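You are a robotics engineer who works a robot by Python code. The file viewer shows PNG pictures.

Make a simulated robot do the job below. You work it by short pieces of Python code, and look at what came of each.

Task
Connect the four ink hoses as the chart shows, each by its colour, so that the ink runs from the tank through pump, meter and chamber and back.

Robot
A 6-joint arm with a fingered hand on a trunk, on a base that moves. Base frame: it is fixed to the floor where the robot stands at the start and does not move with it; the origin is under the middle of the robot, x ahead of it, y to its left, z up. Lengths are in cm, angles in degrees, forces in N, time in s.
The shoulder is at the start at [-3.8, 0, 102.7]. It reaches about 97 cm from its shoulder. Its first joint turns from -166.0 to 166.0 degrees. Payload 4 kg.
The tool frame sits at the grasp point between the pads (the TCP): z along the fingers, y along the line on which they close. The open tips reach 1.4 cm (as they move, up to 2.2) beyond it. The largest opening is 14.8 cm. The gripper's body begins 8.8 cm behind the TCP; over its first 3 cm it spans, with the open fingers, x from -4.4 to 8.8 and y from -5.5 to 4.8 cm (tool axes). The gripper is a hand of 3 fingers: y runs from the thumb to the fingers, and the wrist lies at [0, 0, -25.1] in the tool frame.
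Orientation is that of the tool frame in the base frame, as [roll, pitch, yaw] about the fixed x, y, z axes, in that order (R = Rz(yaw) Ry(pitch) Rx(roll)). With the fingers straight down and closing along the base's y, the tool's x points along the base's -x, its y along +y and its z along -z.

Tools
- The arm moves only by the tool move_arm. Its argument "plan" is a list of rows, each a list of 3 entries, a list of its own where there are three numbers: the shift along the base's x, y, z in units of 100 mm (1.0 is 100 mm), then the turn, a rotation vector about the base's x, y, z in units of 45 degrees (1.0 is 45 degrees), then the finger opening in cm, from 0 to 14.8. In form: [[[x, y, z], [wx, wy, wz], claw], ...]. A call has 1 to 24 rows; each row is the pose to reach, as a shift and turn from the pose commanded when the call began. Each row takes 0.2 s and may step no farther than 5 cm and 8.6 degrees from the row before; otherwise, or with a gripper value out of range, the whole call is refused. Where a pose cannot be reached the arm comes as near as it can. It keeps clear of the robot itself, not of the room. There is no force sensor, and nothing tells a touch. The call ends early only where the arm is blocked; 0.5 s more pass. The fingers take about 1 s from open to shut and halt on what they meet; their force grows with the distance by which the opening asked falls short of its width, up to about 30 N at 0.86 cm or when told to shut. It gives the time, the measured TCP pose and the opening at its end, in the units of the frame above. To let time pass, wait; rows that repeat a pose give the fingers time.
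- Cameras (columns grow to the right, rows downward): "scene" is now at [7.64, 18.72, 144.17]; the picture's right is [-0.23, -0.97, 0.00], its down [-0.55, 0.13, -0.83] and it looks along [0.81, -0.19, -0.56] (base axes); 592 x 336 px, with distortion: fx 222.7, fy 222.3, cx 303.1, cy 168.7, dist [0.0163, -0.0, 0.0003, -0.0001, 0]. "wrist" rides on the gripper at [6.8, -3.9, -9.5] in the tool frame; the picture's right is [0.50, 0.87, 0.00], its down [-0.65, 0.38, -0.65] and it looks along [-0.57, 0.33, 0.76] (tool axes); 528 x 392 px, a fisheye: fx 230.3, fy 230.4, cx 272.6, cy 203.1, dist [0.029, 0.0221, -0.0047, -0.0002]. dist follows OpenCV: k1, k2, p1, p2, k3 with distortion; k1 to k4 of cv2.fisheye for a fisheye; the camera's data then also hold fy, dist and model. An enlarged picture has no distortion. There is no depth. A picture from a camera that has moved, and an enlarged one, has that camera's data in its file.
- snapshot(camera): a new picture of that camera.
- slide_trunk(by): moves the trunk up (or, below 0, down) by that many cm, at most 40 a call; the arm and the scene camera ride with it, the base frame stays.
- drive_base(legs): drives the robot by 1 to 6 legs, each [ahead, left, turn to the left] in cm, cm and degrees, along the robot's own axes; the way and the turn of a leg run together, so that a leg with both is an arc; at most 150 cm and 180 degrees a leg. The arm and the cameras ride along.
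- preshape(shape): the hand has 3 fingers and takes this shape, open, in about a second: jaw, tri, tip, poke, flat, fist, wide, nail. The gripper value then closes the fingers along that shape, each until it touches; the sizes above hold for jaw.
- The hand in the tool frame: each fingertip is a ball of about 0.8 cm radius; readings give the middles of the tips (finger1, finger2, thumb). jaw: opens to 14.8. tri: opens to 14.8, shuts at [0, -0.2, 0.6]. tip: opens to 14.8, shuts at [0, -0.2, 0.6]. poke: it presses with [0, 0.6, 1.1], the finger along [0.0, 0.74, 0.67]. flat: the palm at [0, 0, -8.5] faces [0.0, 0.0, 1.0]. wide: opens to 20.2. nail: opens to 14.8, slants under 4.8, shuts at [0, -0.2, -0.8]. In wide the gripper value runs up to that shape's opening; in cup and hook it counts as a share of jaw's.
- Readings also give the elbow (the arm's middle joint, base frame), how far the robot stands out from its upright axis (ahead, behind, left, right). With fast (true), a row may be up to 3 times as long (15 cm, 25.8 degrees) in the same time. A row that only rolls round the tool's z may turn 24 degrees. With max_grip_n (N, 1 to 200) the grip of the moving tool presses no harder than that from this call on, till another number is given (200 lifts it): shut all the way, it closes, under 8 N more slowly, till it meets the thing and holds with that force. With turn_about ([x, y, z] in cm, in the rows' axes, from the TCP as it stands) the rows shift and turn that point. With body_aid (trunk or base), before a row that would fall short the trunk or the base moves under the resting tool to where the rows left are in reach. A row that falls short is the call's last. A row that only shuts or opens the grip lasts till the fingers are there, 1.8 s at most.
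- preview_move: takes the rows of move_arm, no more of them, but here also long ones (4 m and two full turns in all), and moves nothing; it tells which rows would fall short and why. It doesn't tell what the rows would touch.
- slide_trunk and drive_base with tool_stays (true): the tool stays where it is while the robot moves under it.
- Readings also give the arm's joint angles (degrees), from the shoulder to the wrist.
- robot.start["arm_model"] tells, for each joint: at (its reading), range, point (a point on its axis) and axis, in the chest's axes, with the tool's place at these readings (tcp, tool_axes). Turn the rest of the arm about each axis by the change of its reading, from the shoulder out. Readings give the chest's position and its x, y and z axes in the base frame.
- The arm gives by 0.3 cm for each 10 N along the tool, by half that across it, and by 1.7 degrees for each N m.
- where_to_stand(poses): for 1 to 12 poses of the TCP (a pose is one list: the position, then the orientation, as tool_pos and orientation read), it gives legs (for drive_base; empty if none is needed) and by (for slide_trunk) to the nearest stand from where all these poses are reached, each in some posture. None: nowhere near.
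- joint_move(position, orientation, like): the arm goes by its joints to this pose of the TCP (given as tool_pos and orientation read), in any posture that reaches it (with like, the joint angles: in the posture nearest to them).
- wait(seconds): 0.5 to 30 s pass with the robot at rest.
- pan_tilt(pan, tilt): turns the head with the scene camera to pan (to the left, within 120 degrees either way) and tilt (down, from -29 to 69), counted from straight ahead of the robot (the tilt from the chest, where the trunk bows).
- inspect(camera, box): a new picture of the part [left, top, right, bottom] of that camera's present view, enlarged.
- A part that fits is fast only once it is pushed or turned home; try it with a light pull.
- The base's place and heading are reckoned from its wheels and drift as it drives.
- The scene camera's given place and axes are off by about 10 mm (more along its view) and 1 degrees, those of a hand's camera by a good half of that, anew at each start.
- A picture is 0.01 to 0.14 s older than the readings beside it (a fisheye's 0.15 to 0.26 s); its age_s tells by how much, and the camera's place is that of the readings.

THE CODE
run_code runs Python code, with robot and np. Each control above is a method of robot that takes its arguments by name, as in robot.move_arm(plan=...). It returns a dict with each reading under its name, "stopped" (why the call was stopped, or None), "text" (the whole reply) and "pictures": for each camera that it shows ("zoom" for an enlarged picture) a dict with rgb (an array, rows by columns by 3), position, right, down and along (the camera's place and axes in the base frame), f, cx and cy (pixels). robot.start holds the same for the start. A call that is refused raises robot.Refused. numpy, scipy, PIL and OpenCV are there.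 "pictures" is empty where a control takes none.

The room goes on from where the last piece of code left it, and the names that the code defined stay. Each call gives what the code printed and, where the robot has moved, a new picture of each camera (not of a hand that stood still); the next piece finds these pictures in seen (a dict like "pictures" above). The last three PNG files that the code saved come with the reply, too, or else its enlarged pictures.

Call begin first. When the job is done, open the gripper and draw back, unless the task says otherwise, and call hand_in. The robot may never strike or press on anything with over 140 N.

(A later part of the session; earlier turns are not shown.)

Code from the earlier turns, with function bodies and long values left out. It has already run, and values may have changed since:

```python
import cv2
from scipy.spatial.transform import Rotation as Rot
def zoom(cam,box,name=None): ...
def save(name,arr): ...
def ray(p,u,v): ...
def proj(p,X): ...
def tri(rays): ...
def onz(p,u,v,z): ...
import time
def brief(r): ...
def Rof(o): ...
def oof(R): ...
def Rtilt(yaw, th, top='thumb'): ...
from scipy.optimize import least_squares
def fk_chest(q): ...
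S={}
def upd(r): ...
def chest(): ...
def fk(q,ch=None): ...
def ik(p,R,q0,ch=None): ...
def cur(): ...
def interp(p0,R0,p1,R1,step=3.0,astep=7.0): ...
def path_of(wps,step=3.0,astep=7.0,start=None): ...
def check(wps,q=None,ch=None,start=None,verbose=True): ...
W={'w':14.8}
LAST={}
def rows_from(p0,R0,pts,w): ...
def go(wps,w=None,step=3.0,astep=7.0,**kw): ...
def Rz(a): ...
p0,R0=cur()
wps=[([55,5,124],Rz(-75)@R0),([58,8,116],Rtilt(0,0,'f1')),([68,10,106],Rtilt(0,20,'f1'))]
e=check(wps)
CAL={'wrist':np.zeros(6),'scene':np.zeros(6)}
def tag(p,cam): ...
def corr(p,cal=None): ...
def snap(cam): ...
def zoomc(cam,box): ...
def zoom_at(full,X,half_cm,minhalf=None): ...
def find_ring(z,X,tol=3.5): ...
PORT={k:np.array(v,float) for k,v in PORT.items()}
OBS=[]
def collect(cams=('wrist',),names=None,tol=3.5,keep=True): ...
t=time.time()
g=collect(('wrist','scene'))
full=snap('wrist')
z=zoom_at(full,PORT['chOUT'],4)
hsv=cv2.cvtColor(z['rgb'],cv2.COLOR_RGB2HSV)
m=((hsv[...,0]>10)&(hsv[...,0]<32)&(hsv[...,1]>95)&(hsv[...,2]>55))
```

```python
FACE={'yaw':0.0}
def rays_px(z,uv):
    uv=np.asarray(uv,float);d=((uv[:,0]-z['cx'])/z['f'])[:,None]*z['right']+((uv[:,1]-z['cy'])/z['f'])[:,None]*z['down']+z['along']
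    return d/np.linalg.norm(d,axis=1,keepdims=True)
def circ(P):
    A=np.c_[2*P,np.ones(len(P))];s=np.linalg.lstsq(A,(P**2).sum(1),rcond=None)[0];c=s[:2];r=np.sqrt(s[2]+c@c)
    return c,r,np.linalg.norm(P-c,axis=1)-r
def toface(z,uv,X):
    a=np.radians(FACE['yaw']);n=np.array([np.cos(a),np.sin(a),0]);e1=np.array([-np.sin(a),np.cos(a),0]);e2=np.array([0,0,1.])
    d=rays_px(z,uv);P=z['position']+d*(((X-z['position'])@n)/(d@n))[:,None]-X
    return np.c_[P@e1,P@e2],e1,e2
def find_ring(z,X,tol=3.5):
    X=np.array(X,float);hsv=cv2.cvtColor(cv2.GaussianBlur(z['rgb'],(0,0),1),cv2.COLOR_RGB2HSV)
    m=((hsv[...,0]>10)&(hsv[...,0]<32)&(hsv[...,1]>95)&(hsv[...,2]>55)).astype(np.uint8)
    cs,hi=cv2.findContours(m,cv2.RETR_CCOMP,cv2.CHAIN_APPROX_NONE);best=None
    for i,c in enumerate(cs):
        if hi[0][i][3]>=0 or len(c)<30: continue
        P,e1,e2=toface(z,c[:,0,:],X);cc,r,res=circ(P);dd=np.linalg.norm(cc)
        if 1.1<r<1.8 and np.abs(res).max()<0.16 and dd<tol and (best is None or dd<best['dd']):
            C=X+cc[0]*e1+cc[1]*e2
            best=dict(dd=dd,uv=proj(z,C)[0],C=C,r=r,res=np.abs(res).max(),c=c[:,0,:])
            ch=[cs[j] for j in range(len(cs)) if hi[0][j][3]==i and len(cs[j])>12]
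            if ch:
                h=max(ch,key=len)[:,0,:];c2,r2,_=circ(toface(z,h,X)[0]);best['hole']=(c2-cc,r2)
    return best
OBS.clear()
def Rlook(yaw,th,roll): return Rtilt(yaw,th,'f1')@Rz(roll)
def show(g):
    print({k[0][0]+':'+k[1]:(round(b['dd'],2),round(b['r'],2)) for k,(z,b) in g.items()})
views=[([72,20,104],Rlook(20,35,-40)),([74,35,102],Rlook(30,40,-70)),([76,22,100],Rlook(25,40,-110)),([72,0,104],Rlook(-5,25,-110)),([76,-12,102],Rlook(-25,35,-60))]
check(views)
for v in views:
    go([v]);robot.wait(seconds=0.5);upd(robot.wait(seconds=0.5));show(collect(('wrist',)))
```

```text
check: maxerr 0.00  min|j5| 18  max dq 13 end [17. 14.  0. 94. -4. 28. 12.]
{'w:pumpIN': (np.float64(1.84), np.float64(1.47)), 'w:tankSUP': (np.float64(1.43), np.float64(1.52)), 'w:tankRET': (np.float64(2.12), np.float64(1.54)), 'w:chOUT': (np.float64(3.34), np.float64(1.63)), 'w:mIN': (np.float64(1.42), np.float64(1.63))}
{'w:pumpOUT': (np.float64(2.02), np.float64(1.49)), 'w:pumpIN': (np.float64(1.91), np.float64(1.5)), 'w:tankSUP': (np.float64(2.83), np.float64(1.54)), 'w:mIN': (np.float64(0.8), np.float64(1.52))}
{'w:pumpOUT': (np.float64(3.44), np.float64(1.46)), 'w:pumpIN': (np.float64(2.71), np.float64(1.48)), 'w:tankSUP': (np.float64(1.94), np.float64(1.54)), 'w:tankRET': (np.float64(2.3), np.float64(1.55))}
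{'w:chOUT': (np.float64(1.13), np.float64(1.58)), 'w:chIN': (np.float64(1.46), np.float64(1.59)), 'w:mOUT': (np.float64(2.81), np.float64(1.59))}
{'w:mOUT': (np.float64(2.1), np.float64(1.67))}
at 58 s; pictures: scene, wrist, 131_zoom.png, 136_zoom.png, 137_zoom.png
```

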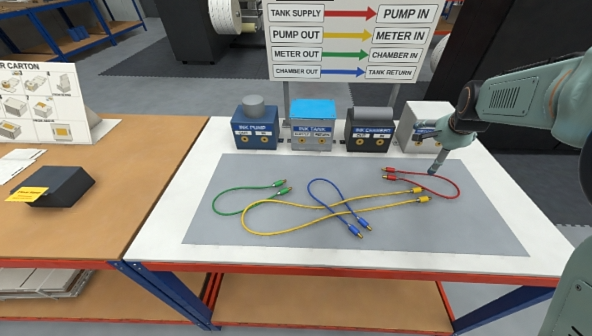

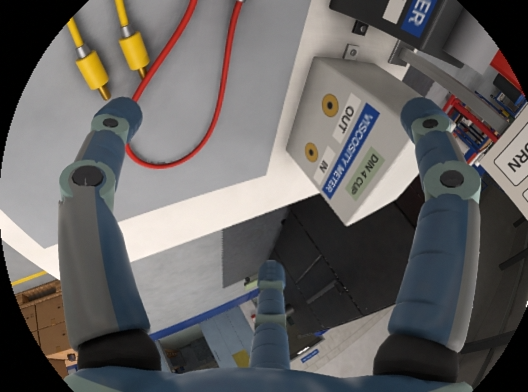

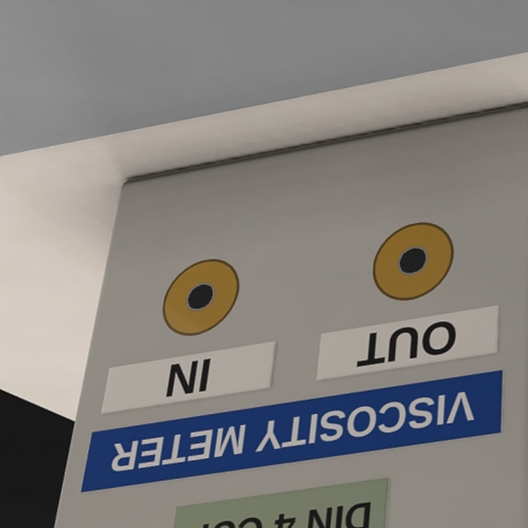

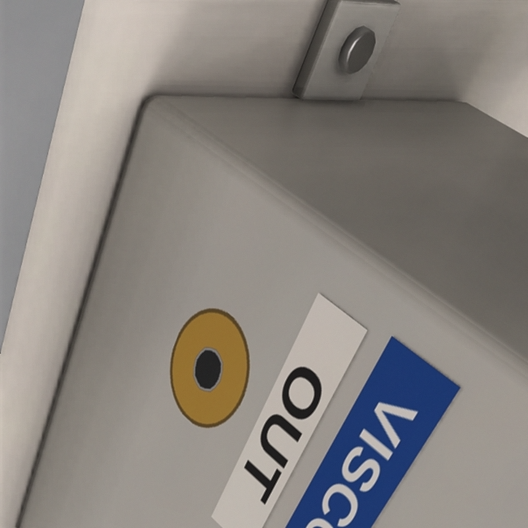

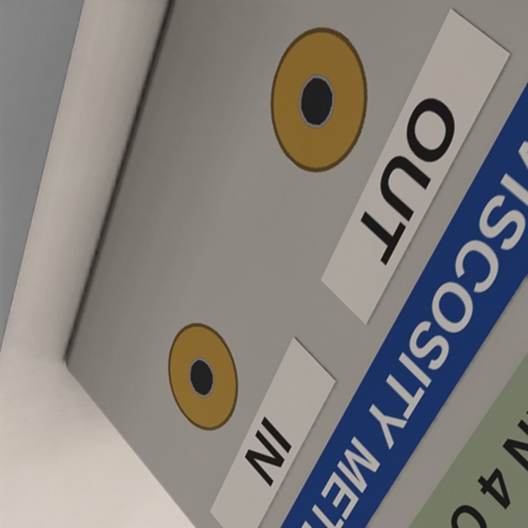

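```python
NAMES=list(PORT)
def bundle(obs,fitcal=('wrist','scene'),verbose=True):
    def unpack(x): return {'wrist':x[:6],'scene':x[6:12]},{k:x[12+3*i:15+3*i] for i,k in enumerate(NAMES)}
    def resid(x):
        cal,P=unpack(x);out=[]
        for o in obs:
            p=corr(o['p'],cal[o['p']['cam']]);d=rays_px(p,[o['uv']])[0];v=P[o['k']]-p['position'];L=np.linalg.norm(v)
            out.append(np.cross(v,d)/np.hypot(0.04,L*0.0015))
        return np.array(out)
    x0=np.r_[CAL['wrist'],CAL['scene'],np.concatenate([PORT[k] for k in NAMES])]
    def f(x):
        return np.r_[resid(x).ravel(),x[:3]/0.6,x[3:6]/0.7,x[6:9]/1.2,x[9:12]/1.2,(x[12:]-x0[12:])/5]
    s=least_squares(f,x0,loss='soft_l1',f_scale=2)
    cal,P=unpack(s.x);sd=np.sqrt(np.diag(np.linalg.inv(s.jac.T@s.jac)))
    CAL.update(cal);PORT.update(P)
    if verbose:
        print('wrist',cal['wrist'],sd[:6]);print('scene',cal['scene'],sd[6:12])
        for i,k in enumerate(NAMES): print(k,P[k],sd[12+3*i:15+3*i],sum(o['k']==k for o in obs))
        print('res',np.linalg.norm(resid(s.x),axis=1).round(1))
bundle(OBS)
show(collect(('wrist','scene')))
views=[([78,-8,98],Rlook(-10,35,-150)),([76,2,97],Rlook(10,30,-60)),([76,15,97],Rlook(-20,40,-10))]
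check(views)
for v in views:
    go([v]);upd(robot.wait(seconds=0.7));show(collect(('wrist',)))
bundle(OBS)
save('a.png',snap('wrist')['rgb'])
```

```text
wrist [-0.57  0.11  0.36 -0.12  0.35 -0.33] [0.14 0.28 0.46 0.46 0.25 0.24]
scene [-0.  0. -0. -0.  0.  0.] [1.2 1.2 1.2 1.2 1.2 1.2]
pumpOUT [93.32 50.27 91.57] [0.47 0.3  0.48] 2
pumpIN [93.24 42.82 91.45] [0.41 0.23 0.46] 3
tankSUP [92.88 28.54 91.31] [0.34 0.16 0.45] 3
tankRET [92.61 20.95 91.28] [0.43 0.14 0.46] 2
chOUT [92.1   6.44 91.2 ] [0.44 0.08 0.59] 2
chIN [95.68 -1.61 88.83] [4.29 0.47 2.57] 1
mOUT [ 91.08 -15.47  91.22] [1.17 0.66 1.08] 2
mIN [ 92.78 -17.93  90.16] [0.99 1.48 0.74] 2
res [0.3 0.1 0.2 0.5 0.5 0.3 0.2 0.4 0.5 0.3 0.2 0.3 0.2 0.5 0.  0.5 0.4]
{'w:mOUT': (np.float64(0.03), np.float64(1.38)), 'w:mIN': (np.float64(1.46), np.float64(1.5)), 's:pumpOUT': (np.float64(2.18), np.float64(1.32)), 's:pumpIN': (np.float64(2.15), np.float64(1.33)), 's:tankSUP': (np.float64(2.09), np.float64(1.33)), 's:tankRET': (np.float64(2.08), np.float64(1.33)), 's:chOUT': (np.float64(2.09), np.float64(1.42)), 's:chIN': (np.float64(2.51), np.float64(1.51))}
check: maxerr 0.00  min|j5| 15  max dq 21 end [-16.  15.   0. 104. -59.  29. 132.]
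{'w:pumpOUT': (np.float64(0.41), np.float64(1.27)), 'w:chOUT': (np.float64(0.1), np.float64(1.4)), 'w:chIN': (np.float64(1.88), np.float64(1.63)), 'w:mOUT': (np.float64(0.14), np.float64(1.37)), 'w:mIN': (np.float64(1.94), np.float64(1.47))}
{'w:tankSUP': (np.float64(0.26), np.float64(1.34)), 'w:tankRET': (np.float64(0.23), np.float64(1.34)), 'w:chOUT': (np.float64(0.13), np.float64(1.41)), 'w:chIN': (np.float64(0.93), np.float64(1.66)), 'w:mOUT': (np.float64(0.04), np.float64(1.39)), 'w:mIN': (np.float64(0.85), np.float64(1.48))}
{'w:chOUT': (np.float64(0.32), np.float64(1.44)), 'w:mOUT': (np.float64(0.28), np.float64(1.4)), 'w:mIN': (np.float64(1.8), np.float64(1.54))}
wrist [-0.59  0.41  0.22  0.43  0.52 -0.15] [0.07 0.07 0.15 0.12 0.12 0.08]
scene [ 0.11 -0.32 -0.88  0.65  0.58  0.16] [0.89 1.02 0.34 0.68 0.57 0.2 ]
pumpOUT [93.67 50.49 91.32] [0.19 0.14 0.15] 4
pumpIN [93.35 42.9  91.36] [0.18 0.1  0.15] 4
tankSUP [92.88 28.56 91.26] [0.13 0.06 0.14] 5
tankRET [92.62 20.97 91.23] [0.15 0.05 0.15] 4
chOUT [92.01  6.48 91.15] [0.1  0.04 0.13] 6
chIN [91.79 -1.15 91.13] [0.16 0.04 0.16] 4
mOUT [ 91.17 -15.54  91.15] [0.12 0.07 0.14] 6
mIN [ 91.21 -15.55  91.12] [0.12 0.07 0.13] 6
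res [0.8 0.6 0.4 1.1 0.4 0.3 0.5 0.3 1.6 0.9 0.2 0.6 0.8 0.6 0.8 1.  1.2 1.2 1.1 0.1 0.1 0.2 0.2 0.4 0.1 1.3 0.3 0.2 0.8 0.5 1.1 1.1 0.8 0.6 0.1 0.3 1.6 1.4 1.6]
at 69 s; pictures: scene, wrist, a.png
```

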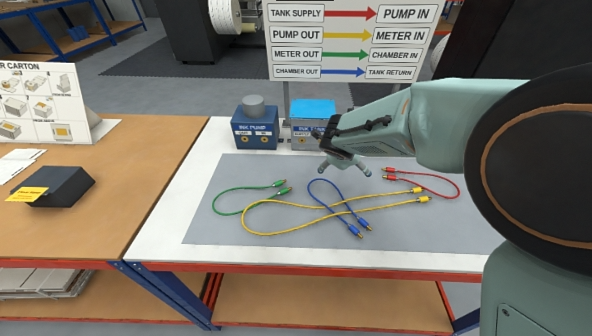

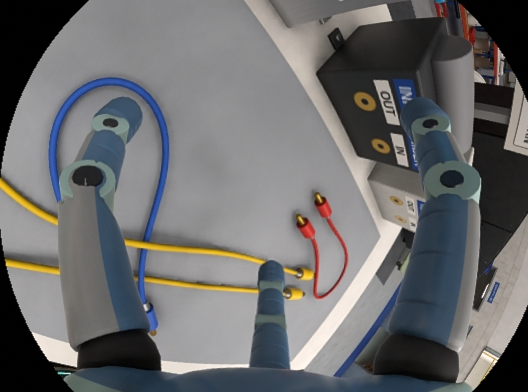

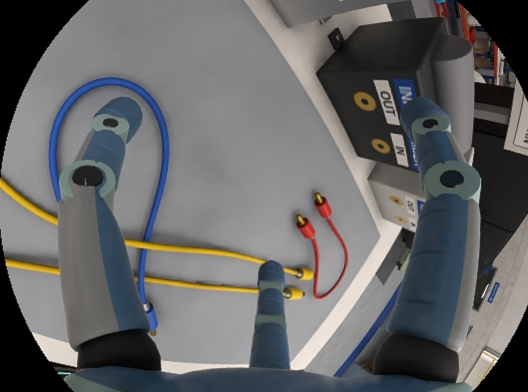

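```python
PORT['mIN']=np.array([90.9,-23.15,91.1]);FACE['yaw']=-2.1
for o in OBS:
    p=corr(o['p']);d=rays_px(p,[o['uv']])[0]
    k=min(NAMES,key=lambda k:np.linalg.norm(np.cross(PORT[k]-p['position'],d)))
    if k!=o['k']: print(o['k'],'->',k);o['k']=k
PV=[]
def plugviews(Xs,half=5):
    full=snap('wrist');out=[]
    for X in Xs:
        z=zoom_at(full,X,half);PV.append(z);out.append(z)
    return out
views=[([76,-2,101],Rlook(0,15,-20)),([76,-8,100],Rlook(-15,15,-100)),([78,-18,100],Rlook(-15,38,-75))]
check(views)
for v in views:
    go([v]);upd(robot.wait(seconds=0.7));show(collect(('wrist',),tol=2));plugviews([[78,-2,86.5]],6)
robot.pan_tilt(pan=-15,tilt=38);upd(robot.wait(seconds=0.5));show(collect(('scene',),tol=2))
bundle(OBS)
save('a.png',np.hstack([z['rgb'] for z in PV if z is not None]))
```

```text
mIN -> mOUT
mIN -> mOUT
mIN -> mOUT
mIN -> mOUT
mIN -> mOUT
mIN -> mOUT
check: maxerr 0.00  min|j5| 25  max dq 25 end [ 26.  20.   0.  90.  25.  25. -43.]
{'w:chOUT': (np.float64(0.01), np.float64(1.4)), 'w:chIN': (np.float64(0.06), np.float64(1.41)), 'w:mOUT': (np.float64(0.16), np.float64(1.37)), 'w:mIN': (np.float64(0.25), np.float64(1.35))}
{'w:chIN': (np.float64(0.1), np.float64(1.41)), 'w:mOUT': (np.float64(0.03), np.float64(1.37)), 'w:mIN': (np.float64(0.06), np.float64(1.37))}
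{'w:mOUT': (np.float64(0.07), np.float64(1.38)), 'w:mIN': (np.float64(0.05), np.float64(1.38))}
{'s:pumpOUT': (np.float64(0.2), np.float64(1.33)), 's:pumpIN': (np.float64(0.14), np.float64(1.32)), 's:tankSUP': (np.float64(0.12), np.float64(1.33)), 's:tankRET': (np.float64(0.11), np.float64(1.33)), 's:chOUT': (np.float64(0.14), np.float64(1.42)), 's:chIN': (np.float64(0.08), np.float64(1.42)), 's:mOUT': (np.float64(0.05), np.float64(1.33)), 's:mIN': (np.float64(0.08), np.float64(1.32))}
wrist [-0.58  0.42  0.23  0.45  0.49 -0.15] [0.06 0.06 0.09 0.11 0.1  0.07]
scene [ 0.39 -0.31 -0.95  0.62  0.4   0.09] [0.58 0.8  0.17 0.53 0.36 0.12]
pumpOUT [93.71 50.52 91.29] [0.15 0.12 0.12] 5
pumpIN [93.37 42.91 91.34] [0.16 0.09 0.11] 5
tankSUP [92.89 28.56 91.25] [0.11 0.05 0.09] 6
tankRET [92.61 20.96 91.22] [0.13 0.05 0.11] 5
chOUT [92.02  6.48 91.14] [0.07 0.03 0.08] 8
chIN [91.73 -1.13 91.15] [0.1  0.03 0.1 ] 7
mOUT [ 91.16 -15.52  91.15] [0.07 0.04 0.08] 16
mIN [ 90.67 -22.98  91.3 ] [0.14 0.12 0.12] 4
res [0.7 0.6 0.4 1.  0.2 0.5 0.5 0.3 1.8 0.9 0.2 0.7 0.9 0.7 1.  1.1 1.1 1.1 1.1 0.4 0.5 0.4 0.4 0.3 0.2 1.4 0.4 0.6 1.  0.9 1.3 1.2 0.8 0.6 0.2 0.1 1.7 1.3 1.3
 0.2 0.5 1.6 0.5 1.4 0.4 0.5 1.  0.3 0.3 0.1 0.2 0.4 0.5 0.3 0.3 0.3]
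at 78 s; pictures: scene, wrist, a.png
```

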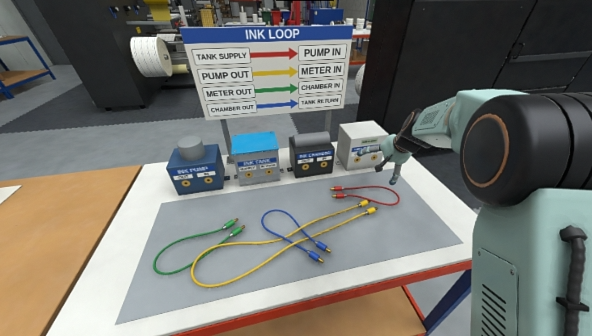

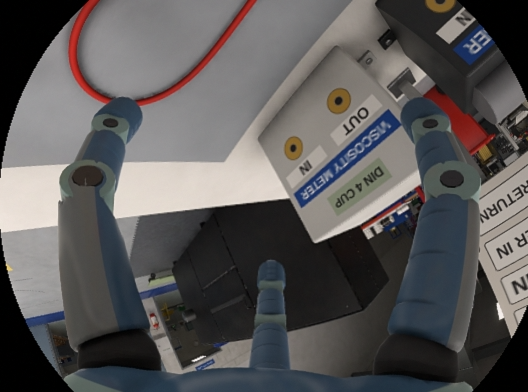

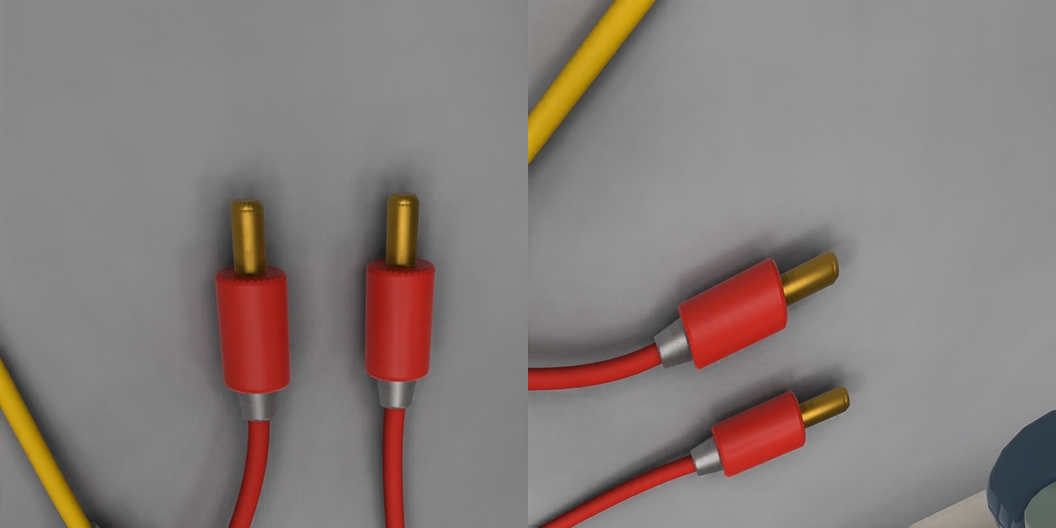

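```python
FACE['yaw']=-2.3
DIM=dict(Rb=0.9,Lb=3.0,Rp=0.4,Lp=1.8)
def hsv_of(z): return cv2.cvtColor(cv2.GaussianBlur(z['rgb'],(0,0),0.8),cv2.COLOR_RGB2HSV).astype(int)
def cmask(hsv,col):
    H,Sa,V=hsv[...,0],hsv[...,1],hsv[...,2]
    if col=='red': return ((H<7)|(H>170))&(Sa>120)&(V>40)
    if col=='green': return (H>50)&(H<85)&(Sa>105)&(V>30)
    if col=='blue': return (H>106)&(H<122)&(Sa>150)&(V>60)
    if col=='yellow': return (H>17)&(H<32)&(Sa>140)&(V>70)
    if col=='gold': return (H>=11)&(H<32)&(Sa>110)&(V>25)
    if col=='finger': return (H>92)&(H<118)&(Sa>60)&(Sa<=150)
def axis_of(yaw,pit):
    a,b=np.radians([yaw,pit]);return np.array([np.cos(a)*np.cos(b),np.sin(a)*np.cos(b),np.sin(b)])
ANG=np.linspace(0,2*np.pi,48,endpoint=False)
def rings(c,a,prof):
    e1=np.cross(a,[0.01,0.02,1.]);e1/=np.linalg.norm(e1);e2=np.cross(a,e1)
    C=np.cos(ANG)[:,None]*e1+np.sin(ANG)[:,None]*e2
    return np.vstack([c+s*a+r*C for s,r in prof])
def hulls(z,c,a,D=None):
    D=D or DIM;h=D['Lb']/2;Rb=D['Rb'];Rp=D['Rp'];t=h+D['Lp'];out=[]
    for prof in ([(-h,Rb-.08),(-h+.08,Rb),(h-.08,Rb),(h,Rb-.08)],[(h,Rp),(t-.17,Rp),(t-.05,Rp-.05),(t,Rp-.17)],[(-h,0.5),(-h-0.85,0.36)]):
        P=proj(z,rings(c,a,prof));i=cv2.convexHull(P.astype(np.float32),returnPoints=False)[:,0];out.append(P[i])
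    return out
def sdpoly(poly,Q):
    A=poly;B=np.roll(poly,-1,0);E=B-A;L=(E**2).sum(1)+1e-12
    V=Q[:,None,:]-A;t=np.clip((V*E).sum(2)/L,0,1);d=np.linalg.norm(V-t[...,None]*E,axis=2).min(1)
    cr=E[:,0]*V[...,1]-E[:,1]*V[...,0];ins=(cr>=-1e-9).all(1)|(cr<=1e-9).all(1)
    return np.where(ins,-d,d)
def edgepts(m,bad):
    m=m.astype(np.uint8);cs,_=cv2.findContours(m,cv2.RETR_EXTERNAL,cv2.CHAIN_APPROX_NONE)
    cs=[c for c in cs if len(c)>25]
    if not cs: return np.zeros((0,2))
    P=np.vstack(cs)[:,0,:];bad=cv2.dilate(bad.astype(np.uint8),np.ones((7,7),np.uint8))>0
    H,Wd=m.shape;ok=~bad[P[:,1],P[:,0]]&(P[:,0]>1)&(P[:,0]<Wd-2)&(P[:,1]>1)&(P[:,1]<H-2)
    return P[ok].astype(float)
def plug_edges(z,col):
    hsv=hsv_of(z);b=cmask(hsv,col);g=cmask(hsv,'gold');fi=cv2.morphologyEx(cmask(hsv,'finger').astype(np.uint8),cv2.MORPH_OPEN,np.ones((5,5),np.uint8))>0
    if col=='yellow':
        e=edgepts(b|g,fi);return e,e
    g=cv2.morphologyEx(g.astype(np.uint8),cv2.MORPH_OPEN,np.ones((3,3),np.uint8))>0
    return edgepts(b,g|fi),edgepts(g,b|fi)
def fit_plug(zs,col,x0,prior=None,fitdim=False,gates=(0.8,0.4,0.2,0.12),edges=None):
    x=np.array(x0,float);E=edges or [plug_edges(z,col) for z in zs];keys=['Rb','Lb','Rp','Lp']
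    if fitdim: x=np.r_[x,[DIM[k] for k in keys]]
    def un(x): return x[:3],axis_of(x[3],x[4]),(dict(zip(keys,x[5:])) if fitdim else DIM)
    for gate in gates:
        sel=[];c,a,D=un(x)
        for z,(eb,eg) in zip(zs,E):
            s=z['f']/((c-z['position'])@z['along']);hb,hp,hf=hulls(z,c,a,D)
            eb=eb[::2];eg=eg[::2];db=sdpoly(hb,eb)/s;dg=sdpoly(hp,eg)/s
            kb=(np.abs(db)<gate)&(sdpoly(hf,eb)/s>0.06)&(sdpoly(hp,eb)/s>0.05)
            kg=(np.abs(dg)<gate)
            if col=='yellow': kg&=(sdpoly(hb,eg)/s>0.08)&(np.abs(dg)<np.abs(sdpoly(hb,eg)/s))
            sel.append((eb[kb],eg[kg],s))
        def f(x):
            c,a,D=un(x);out=[]
            for z,(eb,eg,s) in zip(zs,sel):
                hb,hp,_=hulls(z,c,a,D);out+=[(sdpoly(hb,eb)+0.5)/s/0.05,(sdpoly(hp,eg)+0.5)/s/0.05]
            if prior is not None: out.append(np.array(prior(x),float)*4)
            return np.concatenate(out)
        r=least_squares(f,x,loss='soft_l1',f_scale=0.7 if prior is None else 1.0,x_scale=[1,1,1,20,20]+[1]*(len(x)-5),diff_step=None,max_nfev=40);x=r.x
    return x,dict(sel=sel,rms=float(np.sqrt(np.mean(r.fun**2))*0.05),n=[(len(s[0]),len(s[1])) for s in sel])
def draw(z,x,sel=None):
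    im=z['rgb'].copy()
    for h in hulls(z,x[:3],axis_of(x[3],x[4])): cv2.polylines(im,[(h*8).astype(np.int32)],True,(255,255,255),1,cv2.LINE_AA,3)
    if sel:
        for P in sel[:2]:
            for u,v in P.astype(int): im[v,u]=(255,0,255)
    return im
zs=[z for z in PV if z is not None]
for uvs in ([(253,328),(734-528,313)],[(399,320),(759-528,433)]):
    X,e=tri([ray(z,*uv) for z,uv in zip(zs,uvs)]);print(X,e)
    x,info=fit_plug(zs,'red',np.r_[X,80,0],fitdim=True);print(x.round(3),info['rms'],info['n'])
save('a.png',np.hstack([draw(z,x,s) for z,s in zip(zs,info['sel'])]))
print([o['b'].get('hole') for o in OBS if o['p']['cam']=='wrist'][-8:])
```

```text
[77.16 -2.4  86.98] [0.029252084507036973, 0.029252084507019188]
[77.19 -2.47 86.94 79.09 -0.52  0.88  2.76  0.38  1.6 ] 0.013264568495773316 [(135, 74), (116, 60)]
[80.99 -3.16 86.99] [0.058946704702029146, 0.05894670470203385]
[81.03 -3.21 86.91 79.11 -0.11  0.88  2.77  0.38  1.6 ] 0.014806712329745909 [(132, 71), (96, 50)]
[(array([-0.  , -0.02]), np.float64(0.533364894204461)), (array([-0.02, -0.03]), np.float64(0.5377782241667968)), (array([-0.04, -0.01]), np.float64(0.5517925762465239)), (array([ 0.01, -0.01]), np.float64(0.531117177192175)), (array([-0.  , -0.01]), np.float64(0.528672380581564)), (array([-0.01, -0.  ]), np.float64(0.529567487088264)), (array([-0.  , -0.01]), np.float64(0.530576048384265)), (array([-0.01, -0.01]), np.float64(0.5314942066083127))]
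at 78 s; pictures: a.png
```

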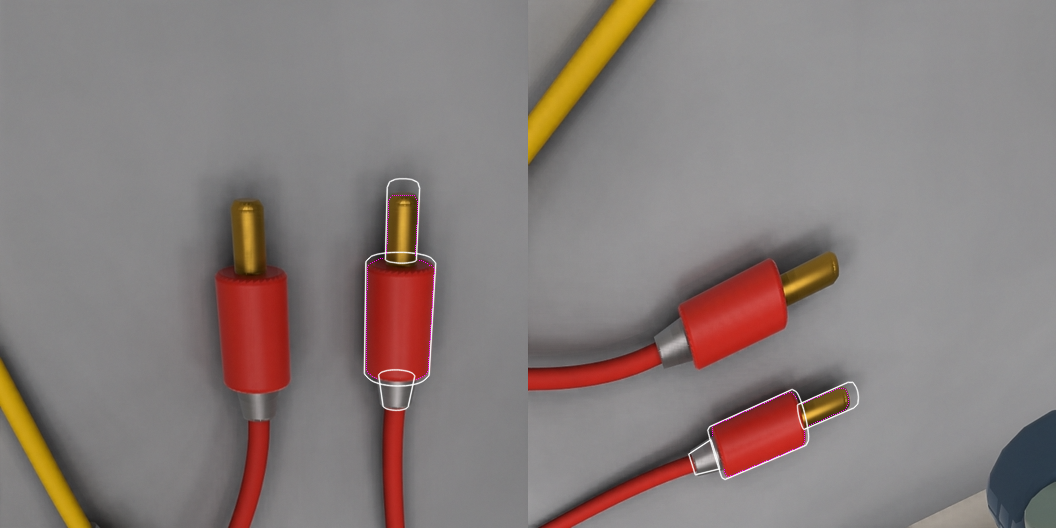

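```python
DIM.update(Rb=0.89,Lb=2.78,Rp=0.385,Lp=1.6);ZM=86.03
r=go([([72,-8,103],Rtilt(20,30,'f1'))],w=2.4)
r=upd(robot.wait(seconds=1));brief(r)
full=snap('wrist');zf=zoomc('wrist',[130,90,410,370])
sc=snap('scene');zs_=zoom_at(sc,cur()[0]-5*cur()[1][:,2],11)
def todraw(z):
    im=z['rgb'].copy();p,R=z['tool']
    for t in S['fingertips']:
        X=p+R@np.array(t);u,v=proj(z,X)[0];s=z['f']/((X-z['position'])@z['along'])
        cv2.circle(im,(int(u),int(v)),int(0.8*s),(255,255,0),1,cv2.LINE_AA);cv2.circle(im,(int(u),int(v)),2,(255,0,0),-1)
    return im
save('a.png',cv2.resize(todraw(zf),None,fx=2,fy=2,interpolation=cv2.INTER_CUBIC));save('b.png',cv2.resize(todraw(zs_),None,fx=2,fy=2,interpolation=cv2.INTER_CUBIC))
```

```text
{'stopped': None, 'time_s': 81.3, 'tool_pos': [71.88, -7.9, 102.82], 'orientation': [163.9, -25.8, 54.0], 'width': 2.3, 'fingertips': [[1.64, 1.04, 0.55], [-1.67, 1.0, 0.6], [-0.02, -2.03, 0.58]], 'joint angles': [26.4, 12.4, 0.0, 93.2, 35.5, 48.0, -5.8]}
at 81 s; pictures: scene, wrist, a.png, b.png
```

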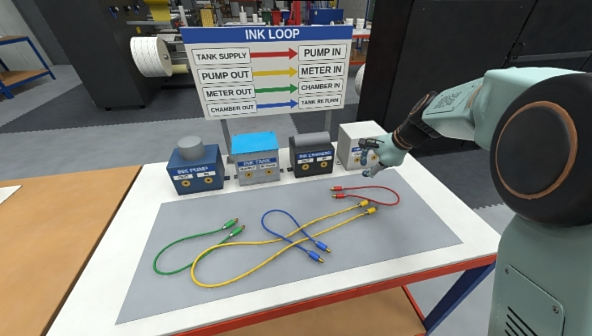

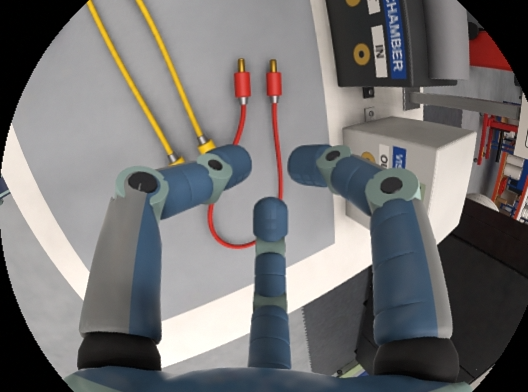

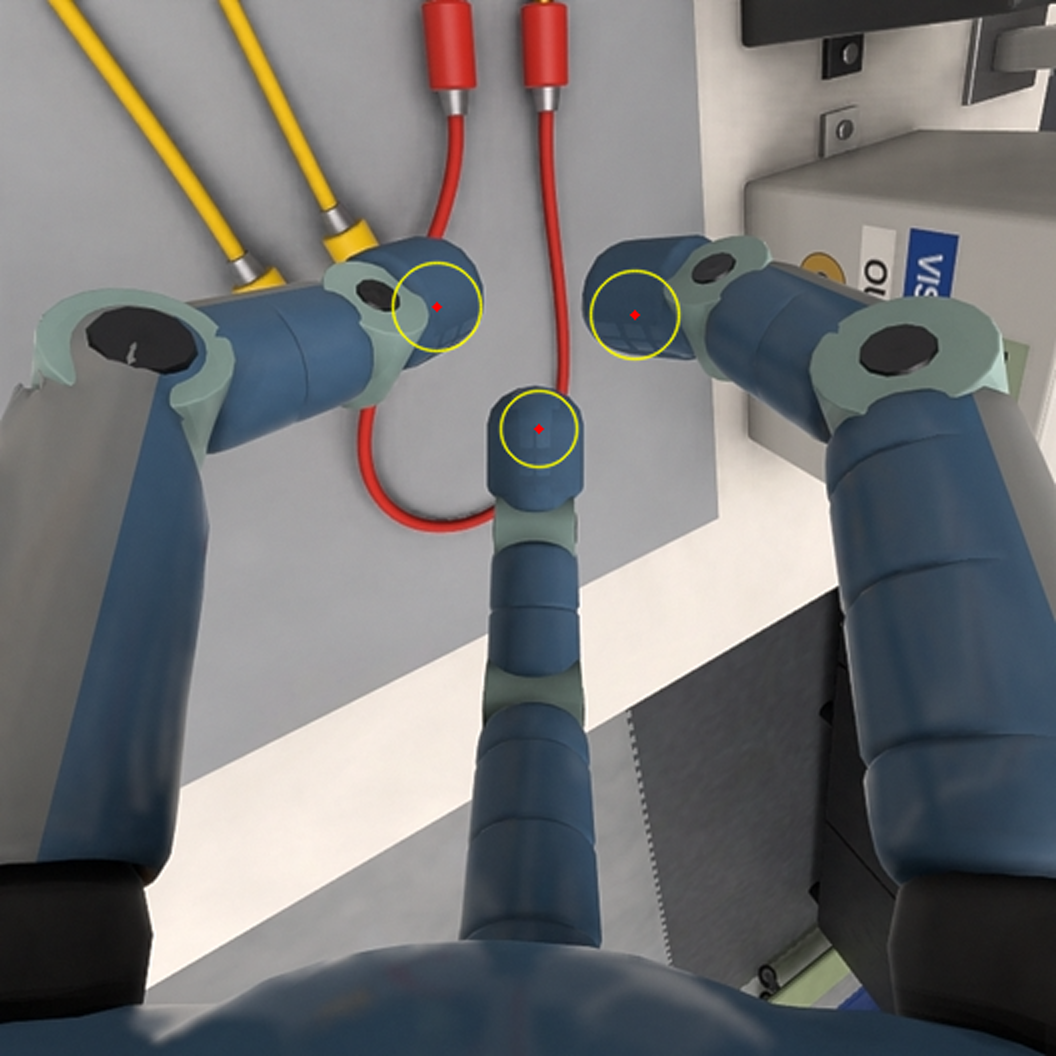

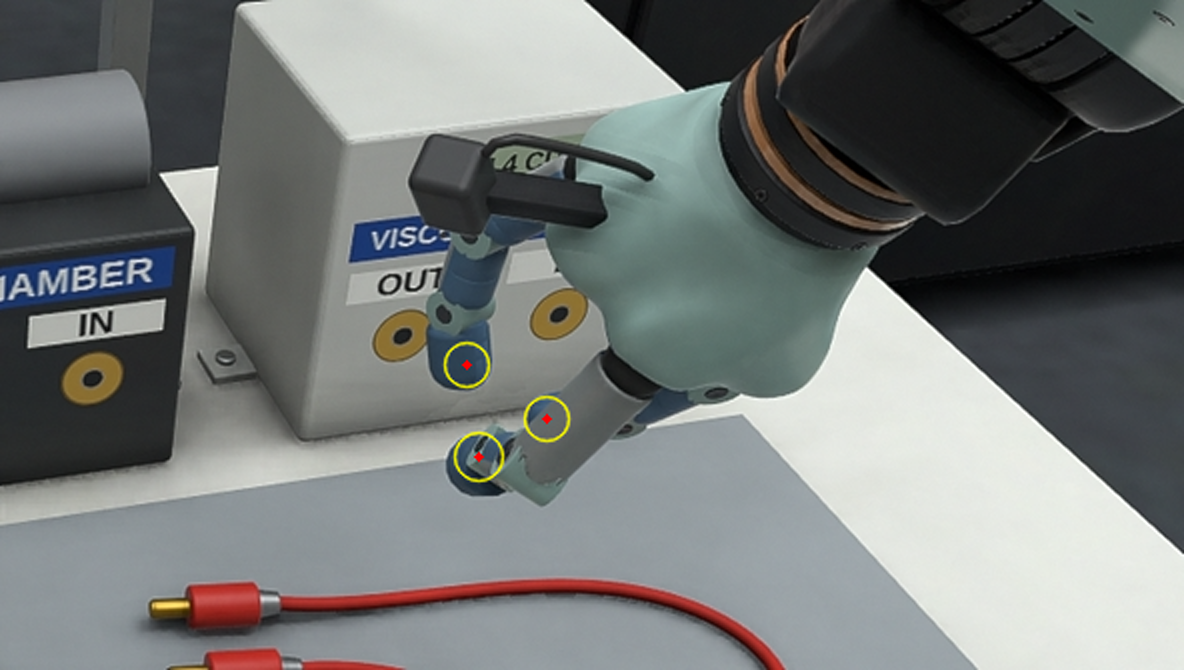

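```python
p,R=zf['tool']
for nm,az,side,uvs in (('f1',30,-1,[(713,267),(898,347)]),('th',-90,1,[(376,295),(143,338)])):
    e=np.array([np.cos(np.radians(az)),np.sin(np.radians(az)),0]);n=np.array([-e[1],e[0],0])*side
    for uv in uvs:
        o,d=ray(zf,uv[0]/2,uv[1]/2);o=R.T@(o-p);d=R.T@d
        X=o+d*(0.95-o@n)/(d@n);print(nm,'r',round(X@e,2),'z',round(X[2],2))
def pinch_pose(c,yaw,th,s=-0.6,top='f1',dz=0,rf=2.1):
    R=Rtilt(yaw,th,top);az={'f1':30,'thumb':-90,'f2':150}[top]
    u=np.array([np.cos(np.radians(az)),np.sin(np.radians(az)),0])
    mid=-0.5*rf*u+[0,0,0.58]
    return np.array(c)+s*axis_of(yaw,0)+[0,0,dz]-R@mid,R
for c in ([77.19,-2.47,86.93],[81.03,-3.21,86.93]):
    for th in (45,52):
        pp,RR=pinch_pose(c,79,th)
        check([(pp+[0,0,12],RR),(pp,RR)])
```

```text
f1 r 3.49 z -0.82
f1 r 4.84 z -3.76
th r 3.15 z -1.35
th r 5.09 z -3.83
check: maxerr 0.00  min|j5| 52  max dq 8 end [ 26.  49.   0.  60.  48.  81. -62.]
check: maxerr 0.00  min|j5| 52  max dq 9 end [ 27.  52.   0.  58.  54.  86. -64.]
check: maxerr 0.00  min|j5| 52  max dq 16 end [ 25.  58.   0.  42.  48.  87. -54.]
check: maxerr 0.00  min|j5| 52  max dq 17 end [ 27.  61.   0.  39.  54.  91. -55.]
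at 81 s; pictures: none, as the robot has not moved
```

```python
ZA=86.93
def settle(p,R=None,tol=0.07,n=3):
    for i in range(n):
        pc,Rc=cur();R=Rc if R is None else R
        da=np.degrees(Rot.from_matrix(R@Rc.T).magnitude())
        if np.linalg.norm(pc-p)<tol and da<0.5: break
        go([(p,R if da>=0.5 else Rc)])
def nudge(d,w=None,step=0.5,rot=None,rep=0,**kw):
    if w is not None: W['w']=w
    d=np.array(d,float);rot=np.zeros(3) if rot is None else np.array(rot,float)
    n=int(max(1,np.ceil(np.linalg.norm(d)/step),np.ceil(np.linalg.norm(rot)/3)))
    rows=[[(d*k/n/10).tolist(),(rot*k/n/45).tolist(),float(W['w'])] for k in list(range(1,n+1))+[n]*rep]
    r=upd(robot.move_arm(plan=rows,**kw))
    if r['stopped']: print('STOPPED',r['stopped'])
    return r
def grip(w,**kw): return nudge([0,0,0],w=w,rep=2,**kw)
def look_flat(col,x0,cams=('wrist',),half=4.5,gates=(0.8,0.4,0.2,0.12)):
    zs=[]
    for cam in cams:
        z=zoom_at(snap(cam),x0[:3],half)
        if z is not None: zs.append(z)
    x,info=fit_plug(zs,col,x0,prior=lambda x:[(x[2]-ZA)/0.04,x[4]/1.5],gates=gates)
    print('plug',col,x,'rms %.3f'%info['rms'],info['n'])
    ims=[draw(z,x,s) for z,s in zip(zs,info['sel'])]
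    save('a.png',np.hstack([cv2.resize(i,(int(i.shape[1]*528/i.shape[0]),528)) for i in ims]))
    return x
def top_pose(x,side,finger,h=1.05):
    az=x[3]+90*side;R=Rtilt(az,0,finger)
    p=np.array([x[0],x[1],ZM+h+0.58])-0.45*axis_of(az,0)
    return p,R
xr2=np.array([77.19,-2.47,86.93,79.1,0]);xr1=np.array([81.03,-3.21,86.93,79.1,0])
pp,RR=top_pose(xr2,1,'thumb')
wps=[(pp+[0,0,10],RR),(pp+[0,0,4],RR)];check(wps)
go(wps,w=3.9);upd(robot.wait(seconds=0.5))
xr2=look_flat('red',xr2);brief(S)
```

```text
check: maxerr 0.00  min|j5| 52  max dq 8 end [10. 38.  0. 60.  2. 71.  0.]
plug red [76.99 -2.43 86.81 79.31  0.58] rms 0.042 [(164, 85)]
{'stopped': None, 'time_s': 83.7, 'tool_pos': [77.53, -2.56, 91.87], 'orientation': [-180.0, 0.2, 78.8], 'width': 3.97, 'fingertips': [[2.45, 1.37, 0.62], [-2.36, 1.33, 0.62], [0.04, -2.71, 0.43]], 'joint angles': [9.9, 38.0, 0.0, 60.4, 1.7, 71.1, 0.8]}
at 84 s; pictures: scene, wrist, a.png
```

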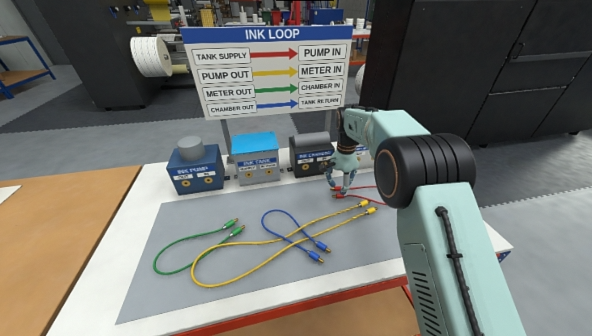

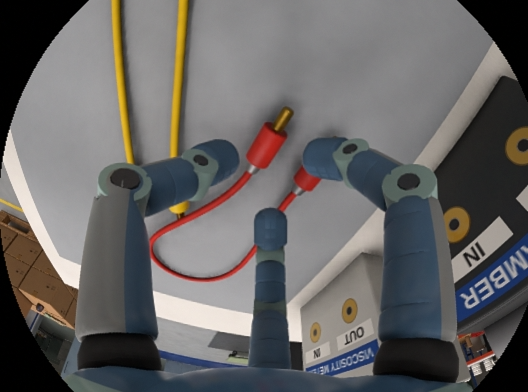

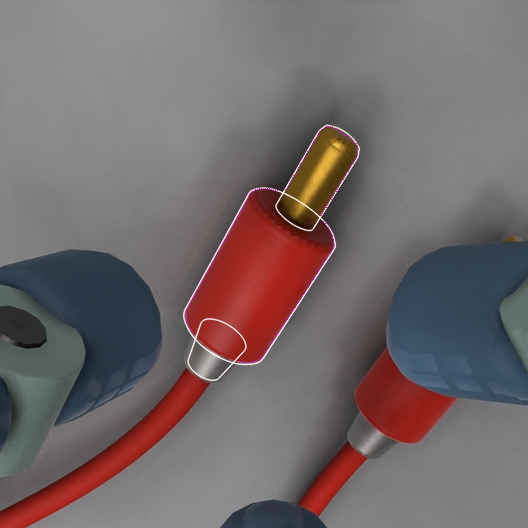

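```python
z3=zoom_at(snap('wrist'),xr2[:3],4.5)
x,info=fit_plug(zs+[z3],'red',xr2,fitdim=True);print(x.round(3),info['rms'])
x1,info=fit_plug([z3],'red',xr2);print(x1,info['rms'])
show(collect(('wrist',),names=['chOUT','chIN','mOUT','mIN'],tol=1.5))
```

```text
[77.18 -2.47 86.96 78.84 -1.22  0.88  2.75  0.38  1.6 ] 0.025848212316605213
[77.02 -2.49 86.63 79.44  1.43] 0.008946753122730732
{'w:mOUT': (np.float64(0.42), np.float64(1.39)), 'w:mIN': (np.float64(0.43), np.float64(1.34))}
at 84 s; pictures: 231_zoom.png, 232_zoom.png, 233_zoom.png
```

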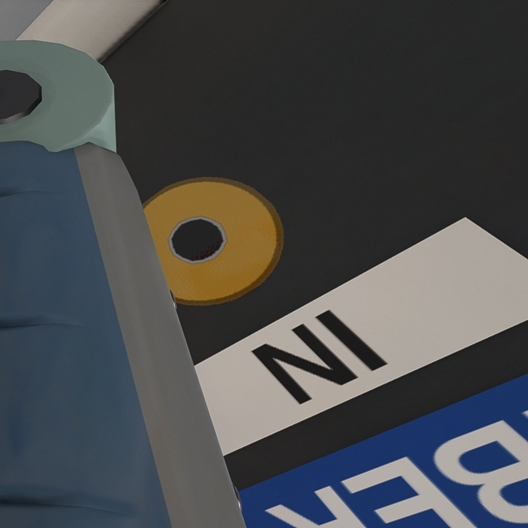

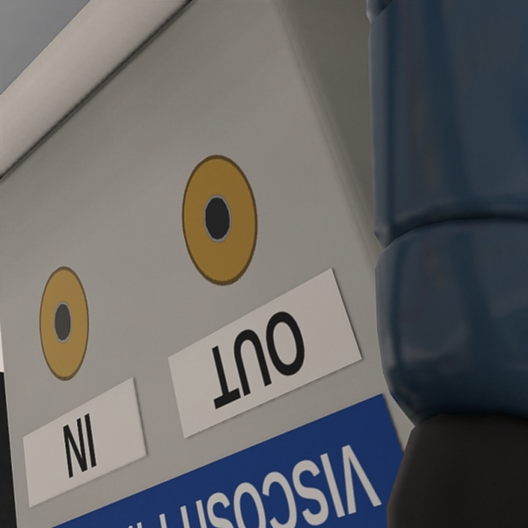

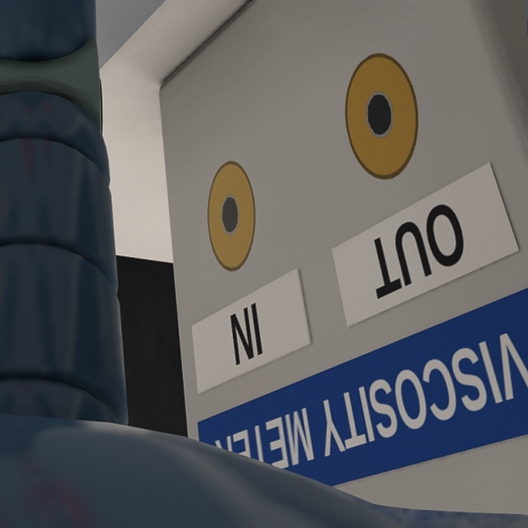

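```python
DIM.update(Rb=0.877,Lb=2.74,Rp=0.38,Lp=1.585)
xr2=np.array([77.1,-2.46,86.9,79.2,0])
pp,RR=top_pose(xr2,1,'thumb')
go([(pp+[0,0,0.6],RR)],step=1.0);settle(pp,RR);brief(S)
f=snap('wrist');z1=zoom_at(f,xr2[:3],4.5)
r=grip(0,max_grip_n=10);brief(r)
f=snap('wrist');z2=zoom_at(f,xr2[:3],4.5)
save('a.png',np.hstack([todraw(z1),todraw(z2)]))
```

```text
{'stopped': None, 'time_s': 86.4, 'tool_pos': [77.67, -2.44, 87.8], 'orientation': [-180.0, 0.4, 79.3], 'width': 4.02, 'fingertips': [[2.45, 1.37, 0.62], [-2.36, 1.33, 0.62], [0.04, -2.71, 0.43]], 'joint angles': [9.7, 40.2, 0.0, 63.1, 1.7, 66.1, 0.5]}
{'stopped': None, 'time_s': 88.1, 'tool_pos': [77.67, -2.44, 87.82], 'orientation': [-179.9, 0.4, 79.3], 'width': 2.26, 'fingertips': [[1.24, 0.91, 0.5], [-1.23, 0.78, 0.46], [0.0, -1.91, 0.6]], 'joint angles': [9.7, 40.2, 0.0, 63.1, 1.7, 66.2, 0.5]}
at 88 s; pictures: scene, wrist, a.png
```

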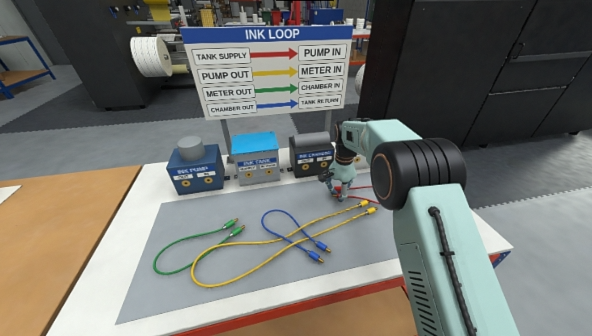

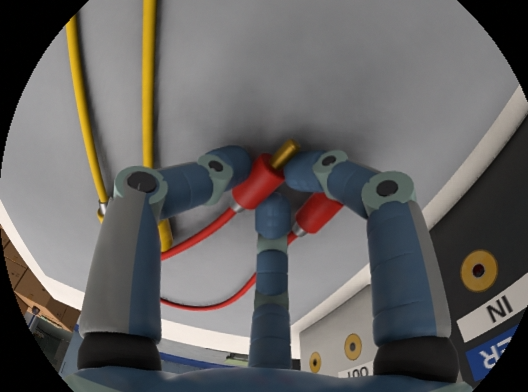

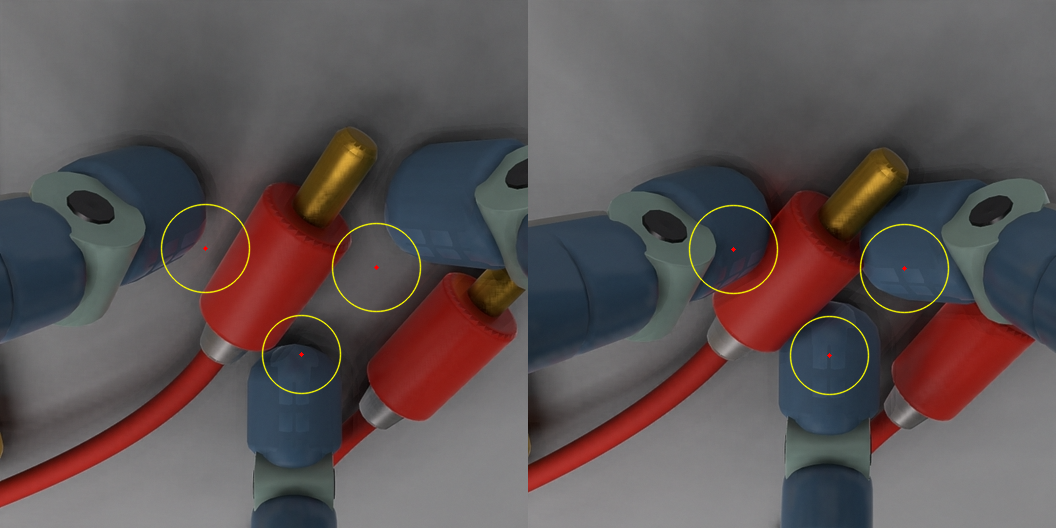

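```python
def in_tool(x,z):
    p,R=z['tool'];return R.T@(x[:3]-p),R.T@axis_of(x[3],x[4])
def tipdist(x,z):
    c,a=in_tool(x,z)
    for nm,t in zip(('f1','f2','th'),S['fingertips']):
        v=np.array(t)-c;print(' ',nm,'axial %.2f radial %.2f'%(v@a,np.linalg.norm(v-(v@a)*a)),end='')
    print(' | plug in tool',c,a)
x,info=fit_plug([z2],'red',xr2-[0,0,0,8,0]);print(x,info['rms'],info['n']);tipdist(x,z2)
i1=draw(z2,x,info['sel'][0])
r=nudge([0,0,3],step=0.8);upd(robot.wait(seconds=0.5));brief(S)
z=zoom_at(snap('wrist'),x[:3]+[0,0,3],4.5)
x,info=fit_plug([z],'red',x+[0,0,3,0,0]);print(x,info['rms'],info['n']);tipdist(x,z)
save('a.png',np.hstack([i1,draw(z,x,info['sel'][0])]))
save('b.png',zoom_at(snap('scene'),x[:3],6)['rgb'])
```

```text
[76.91 -2.34 87.13 73.    4.48] 0.03018460762873884 [(90, 56)]
  f1 axial 1.47 radial 1.53  f2 axial -0.99 radial 1.70  th axial -0.08 radial 1.14 | plug in tool [-0.04 -0.77  0.7 ] [ 0.99  0.11 -0.09]
{'stopped': None, 'time_s': 89.9, 'tool_pos': [77.75, -2.47, 90.74], 'orientation': [-180.0, 0.4, 79.3], 'width': 2.25, 'fingertips': [[1.3, 0.85, 0.44], [-1.22, 0.82, 0.56], [0.01, -1.86, 0.58]], 'joint angles': [9.8, 39.0, 0.0, 60.5, 1.6, 70.0, 0.5]}
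[77.21 -2.62 89.81 71.51  1.42] 0.03070550246527684 [(86, 45)]
  f1 axial 1.73 radial 1.22  f2 axial -0.78 radial 1.50  th axial 0.08 radial 1.42 | plug in tool [-0.24 -0.5   0.94] [ 0.99  0.14 -0.03]
at 90 s; pictures: scene, wrist, a.png, b.png
```

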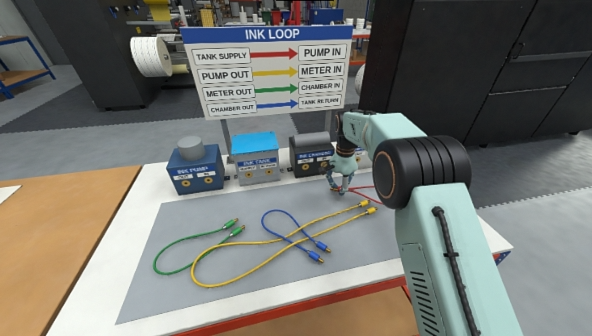

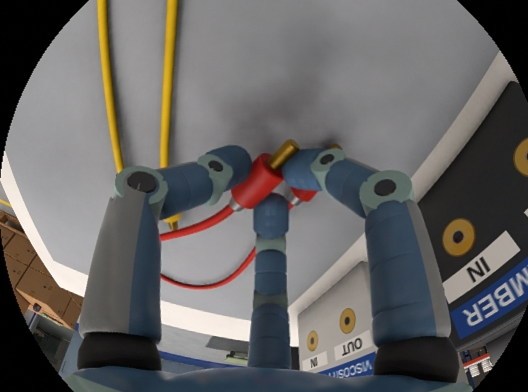

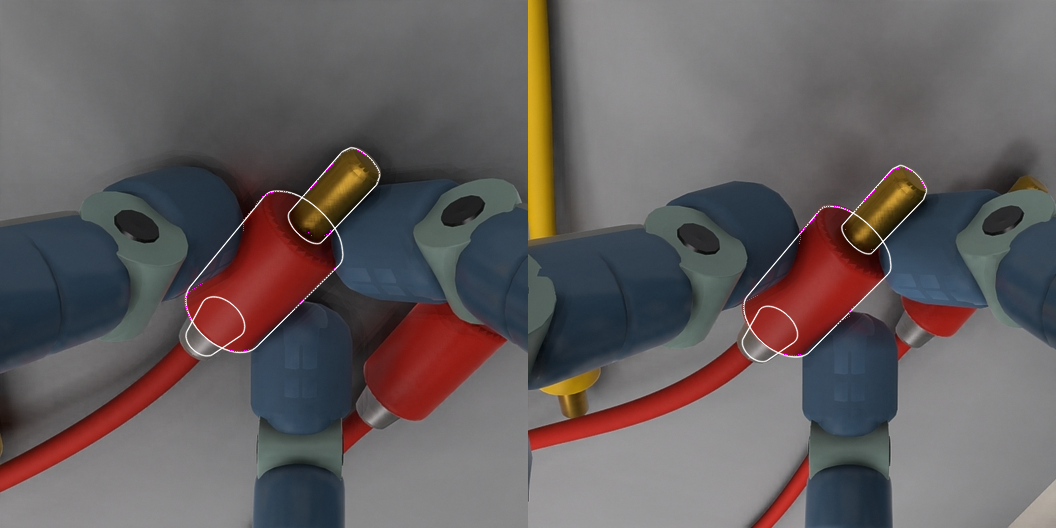

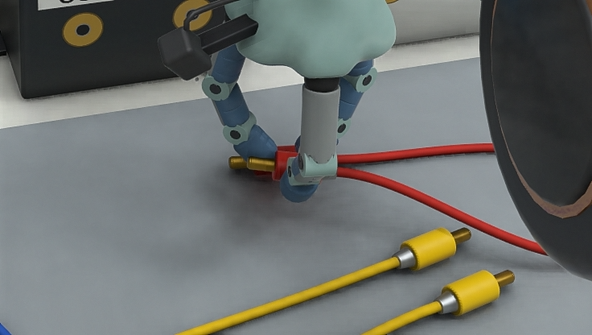

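```python
nudge([-2.7,3.0,0],step=1.0,rot=[0,0,10]);nudge([0,0,-2.9],step=0.8,rep=1)
grip(3.9);nudge([0,0,8],step=2)
pp,RR=pinch_pose(xr1[:3],79.1,55,s=-0.5,rf=1.9)
wps=[(pp+[0,0,9],RR),(pp+[0,0,4.5],RR)];e=check(wps)
if e[0]<0.1 and e[2]<25:
    go(wps,w=3.6);upd(robot.wait(seconds=0.5));xr1=look_flat('red',xr1);brief(S)
```

```text
check: maxerr 0.00  min|j5| 70  max dq 10 end [ 27.  60.   0.  36.  57.  95. -52.]
plug red [80.98 -3.1  86.93 79.01 -0.18] rms 0.016 [(75, 34)]
{'stopped': None, 'time_s': 97.9, 'tool_pos': [81.16, -3.74, 92.2], 'orientation': [144.6, -45.1, 124.5], 'width': 3.65, 'fingertips': [[2.3, 1.33, 0.61], [-2.32, 1.18, 0.54], [0.02, -2.58, 0.62]], 'joint angles': [27.5, 61.4, 0.0, 33.0, 56.7, 96.0, -51.7]}
at 98 s; pictures: scene, wrist, a.png
```

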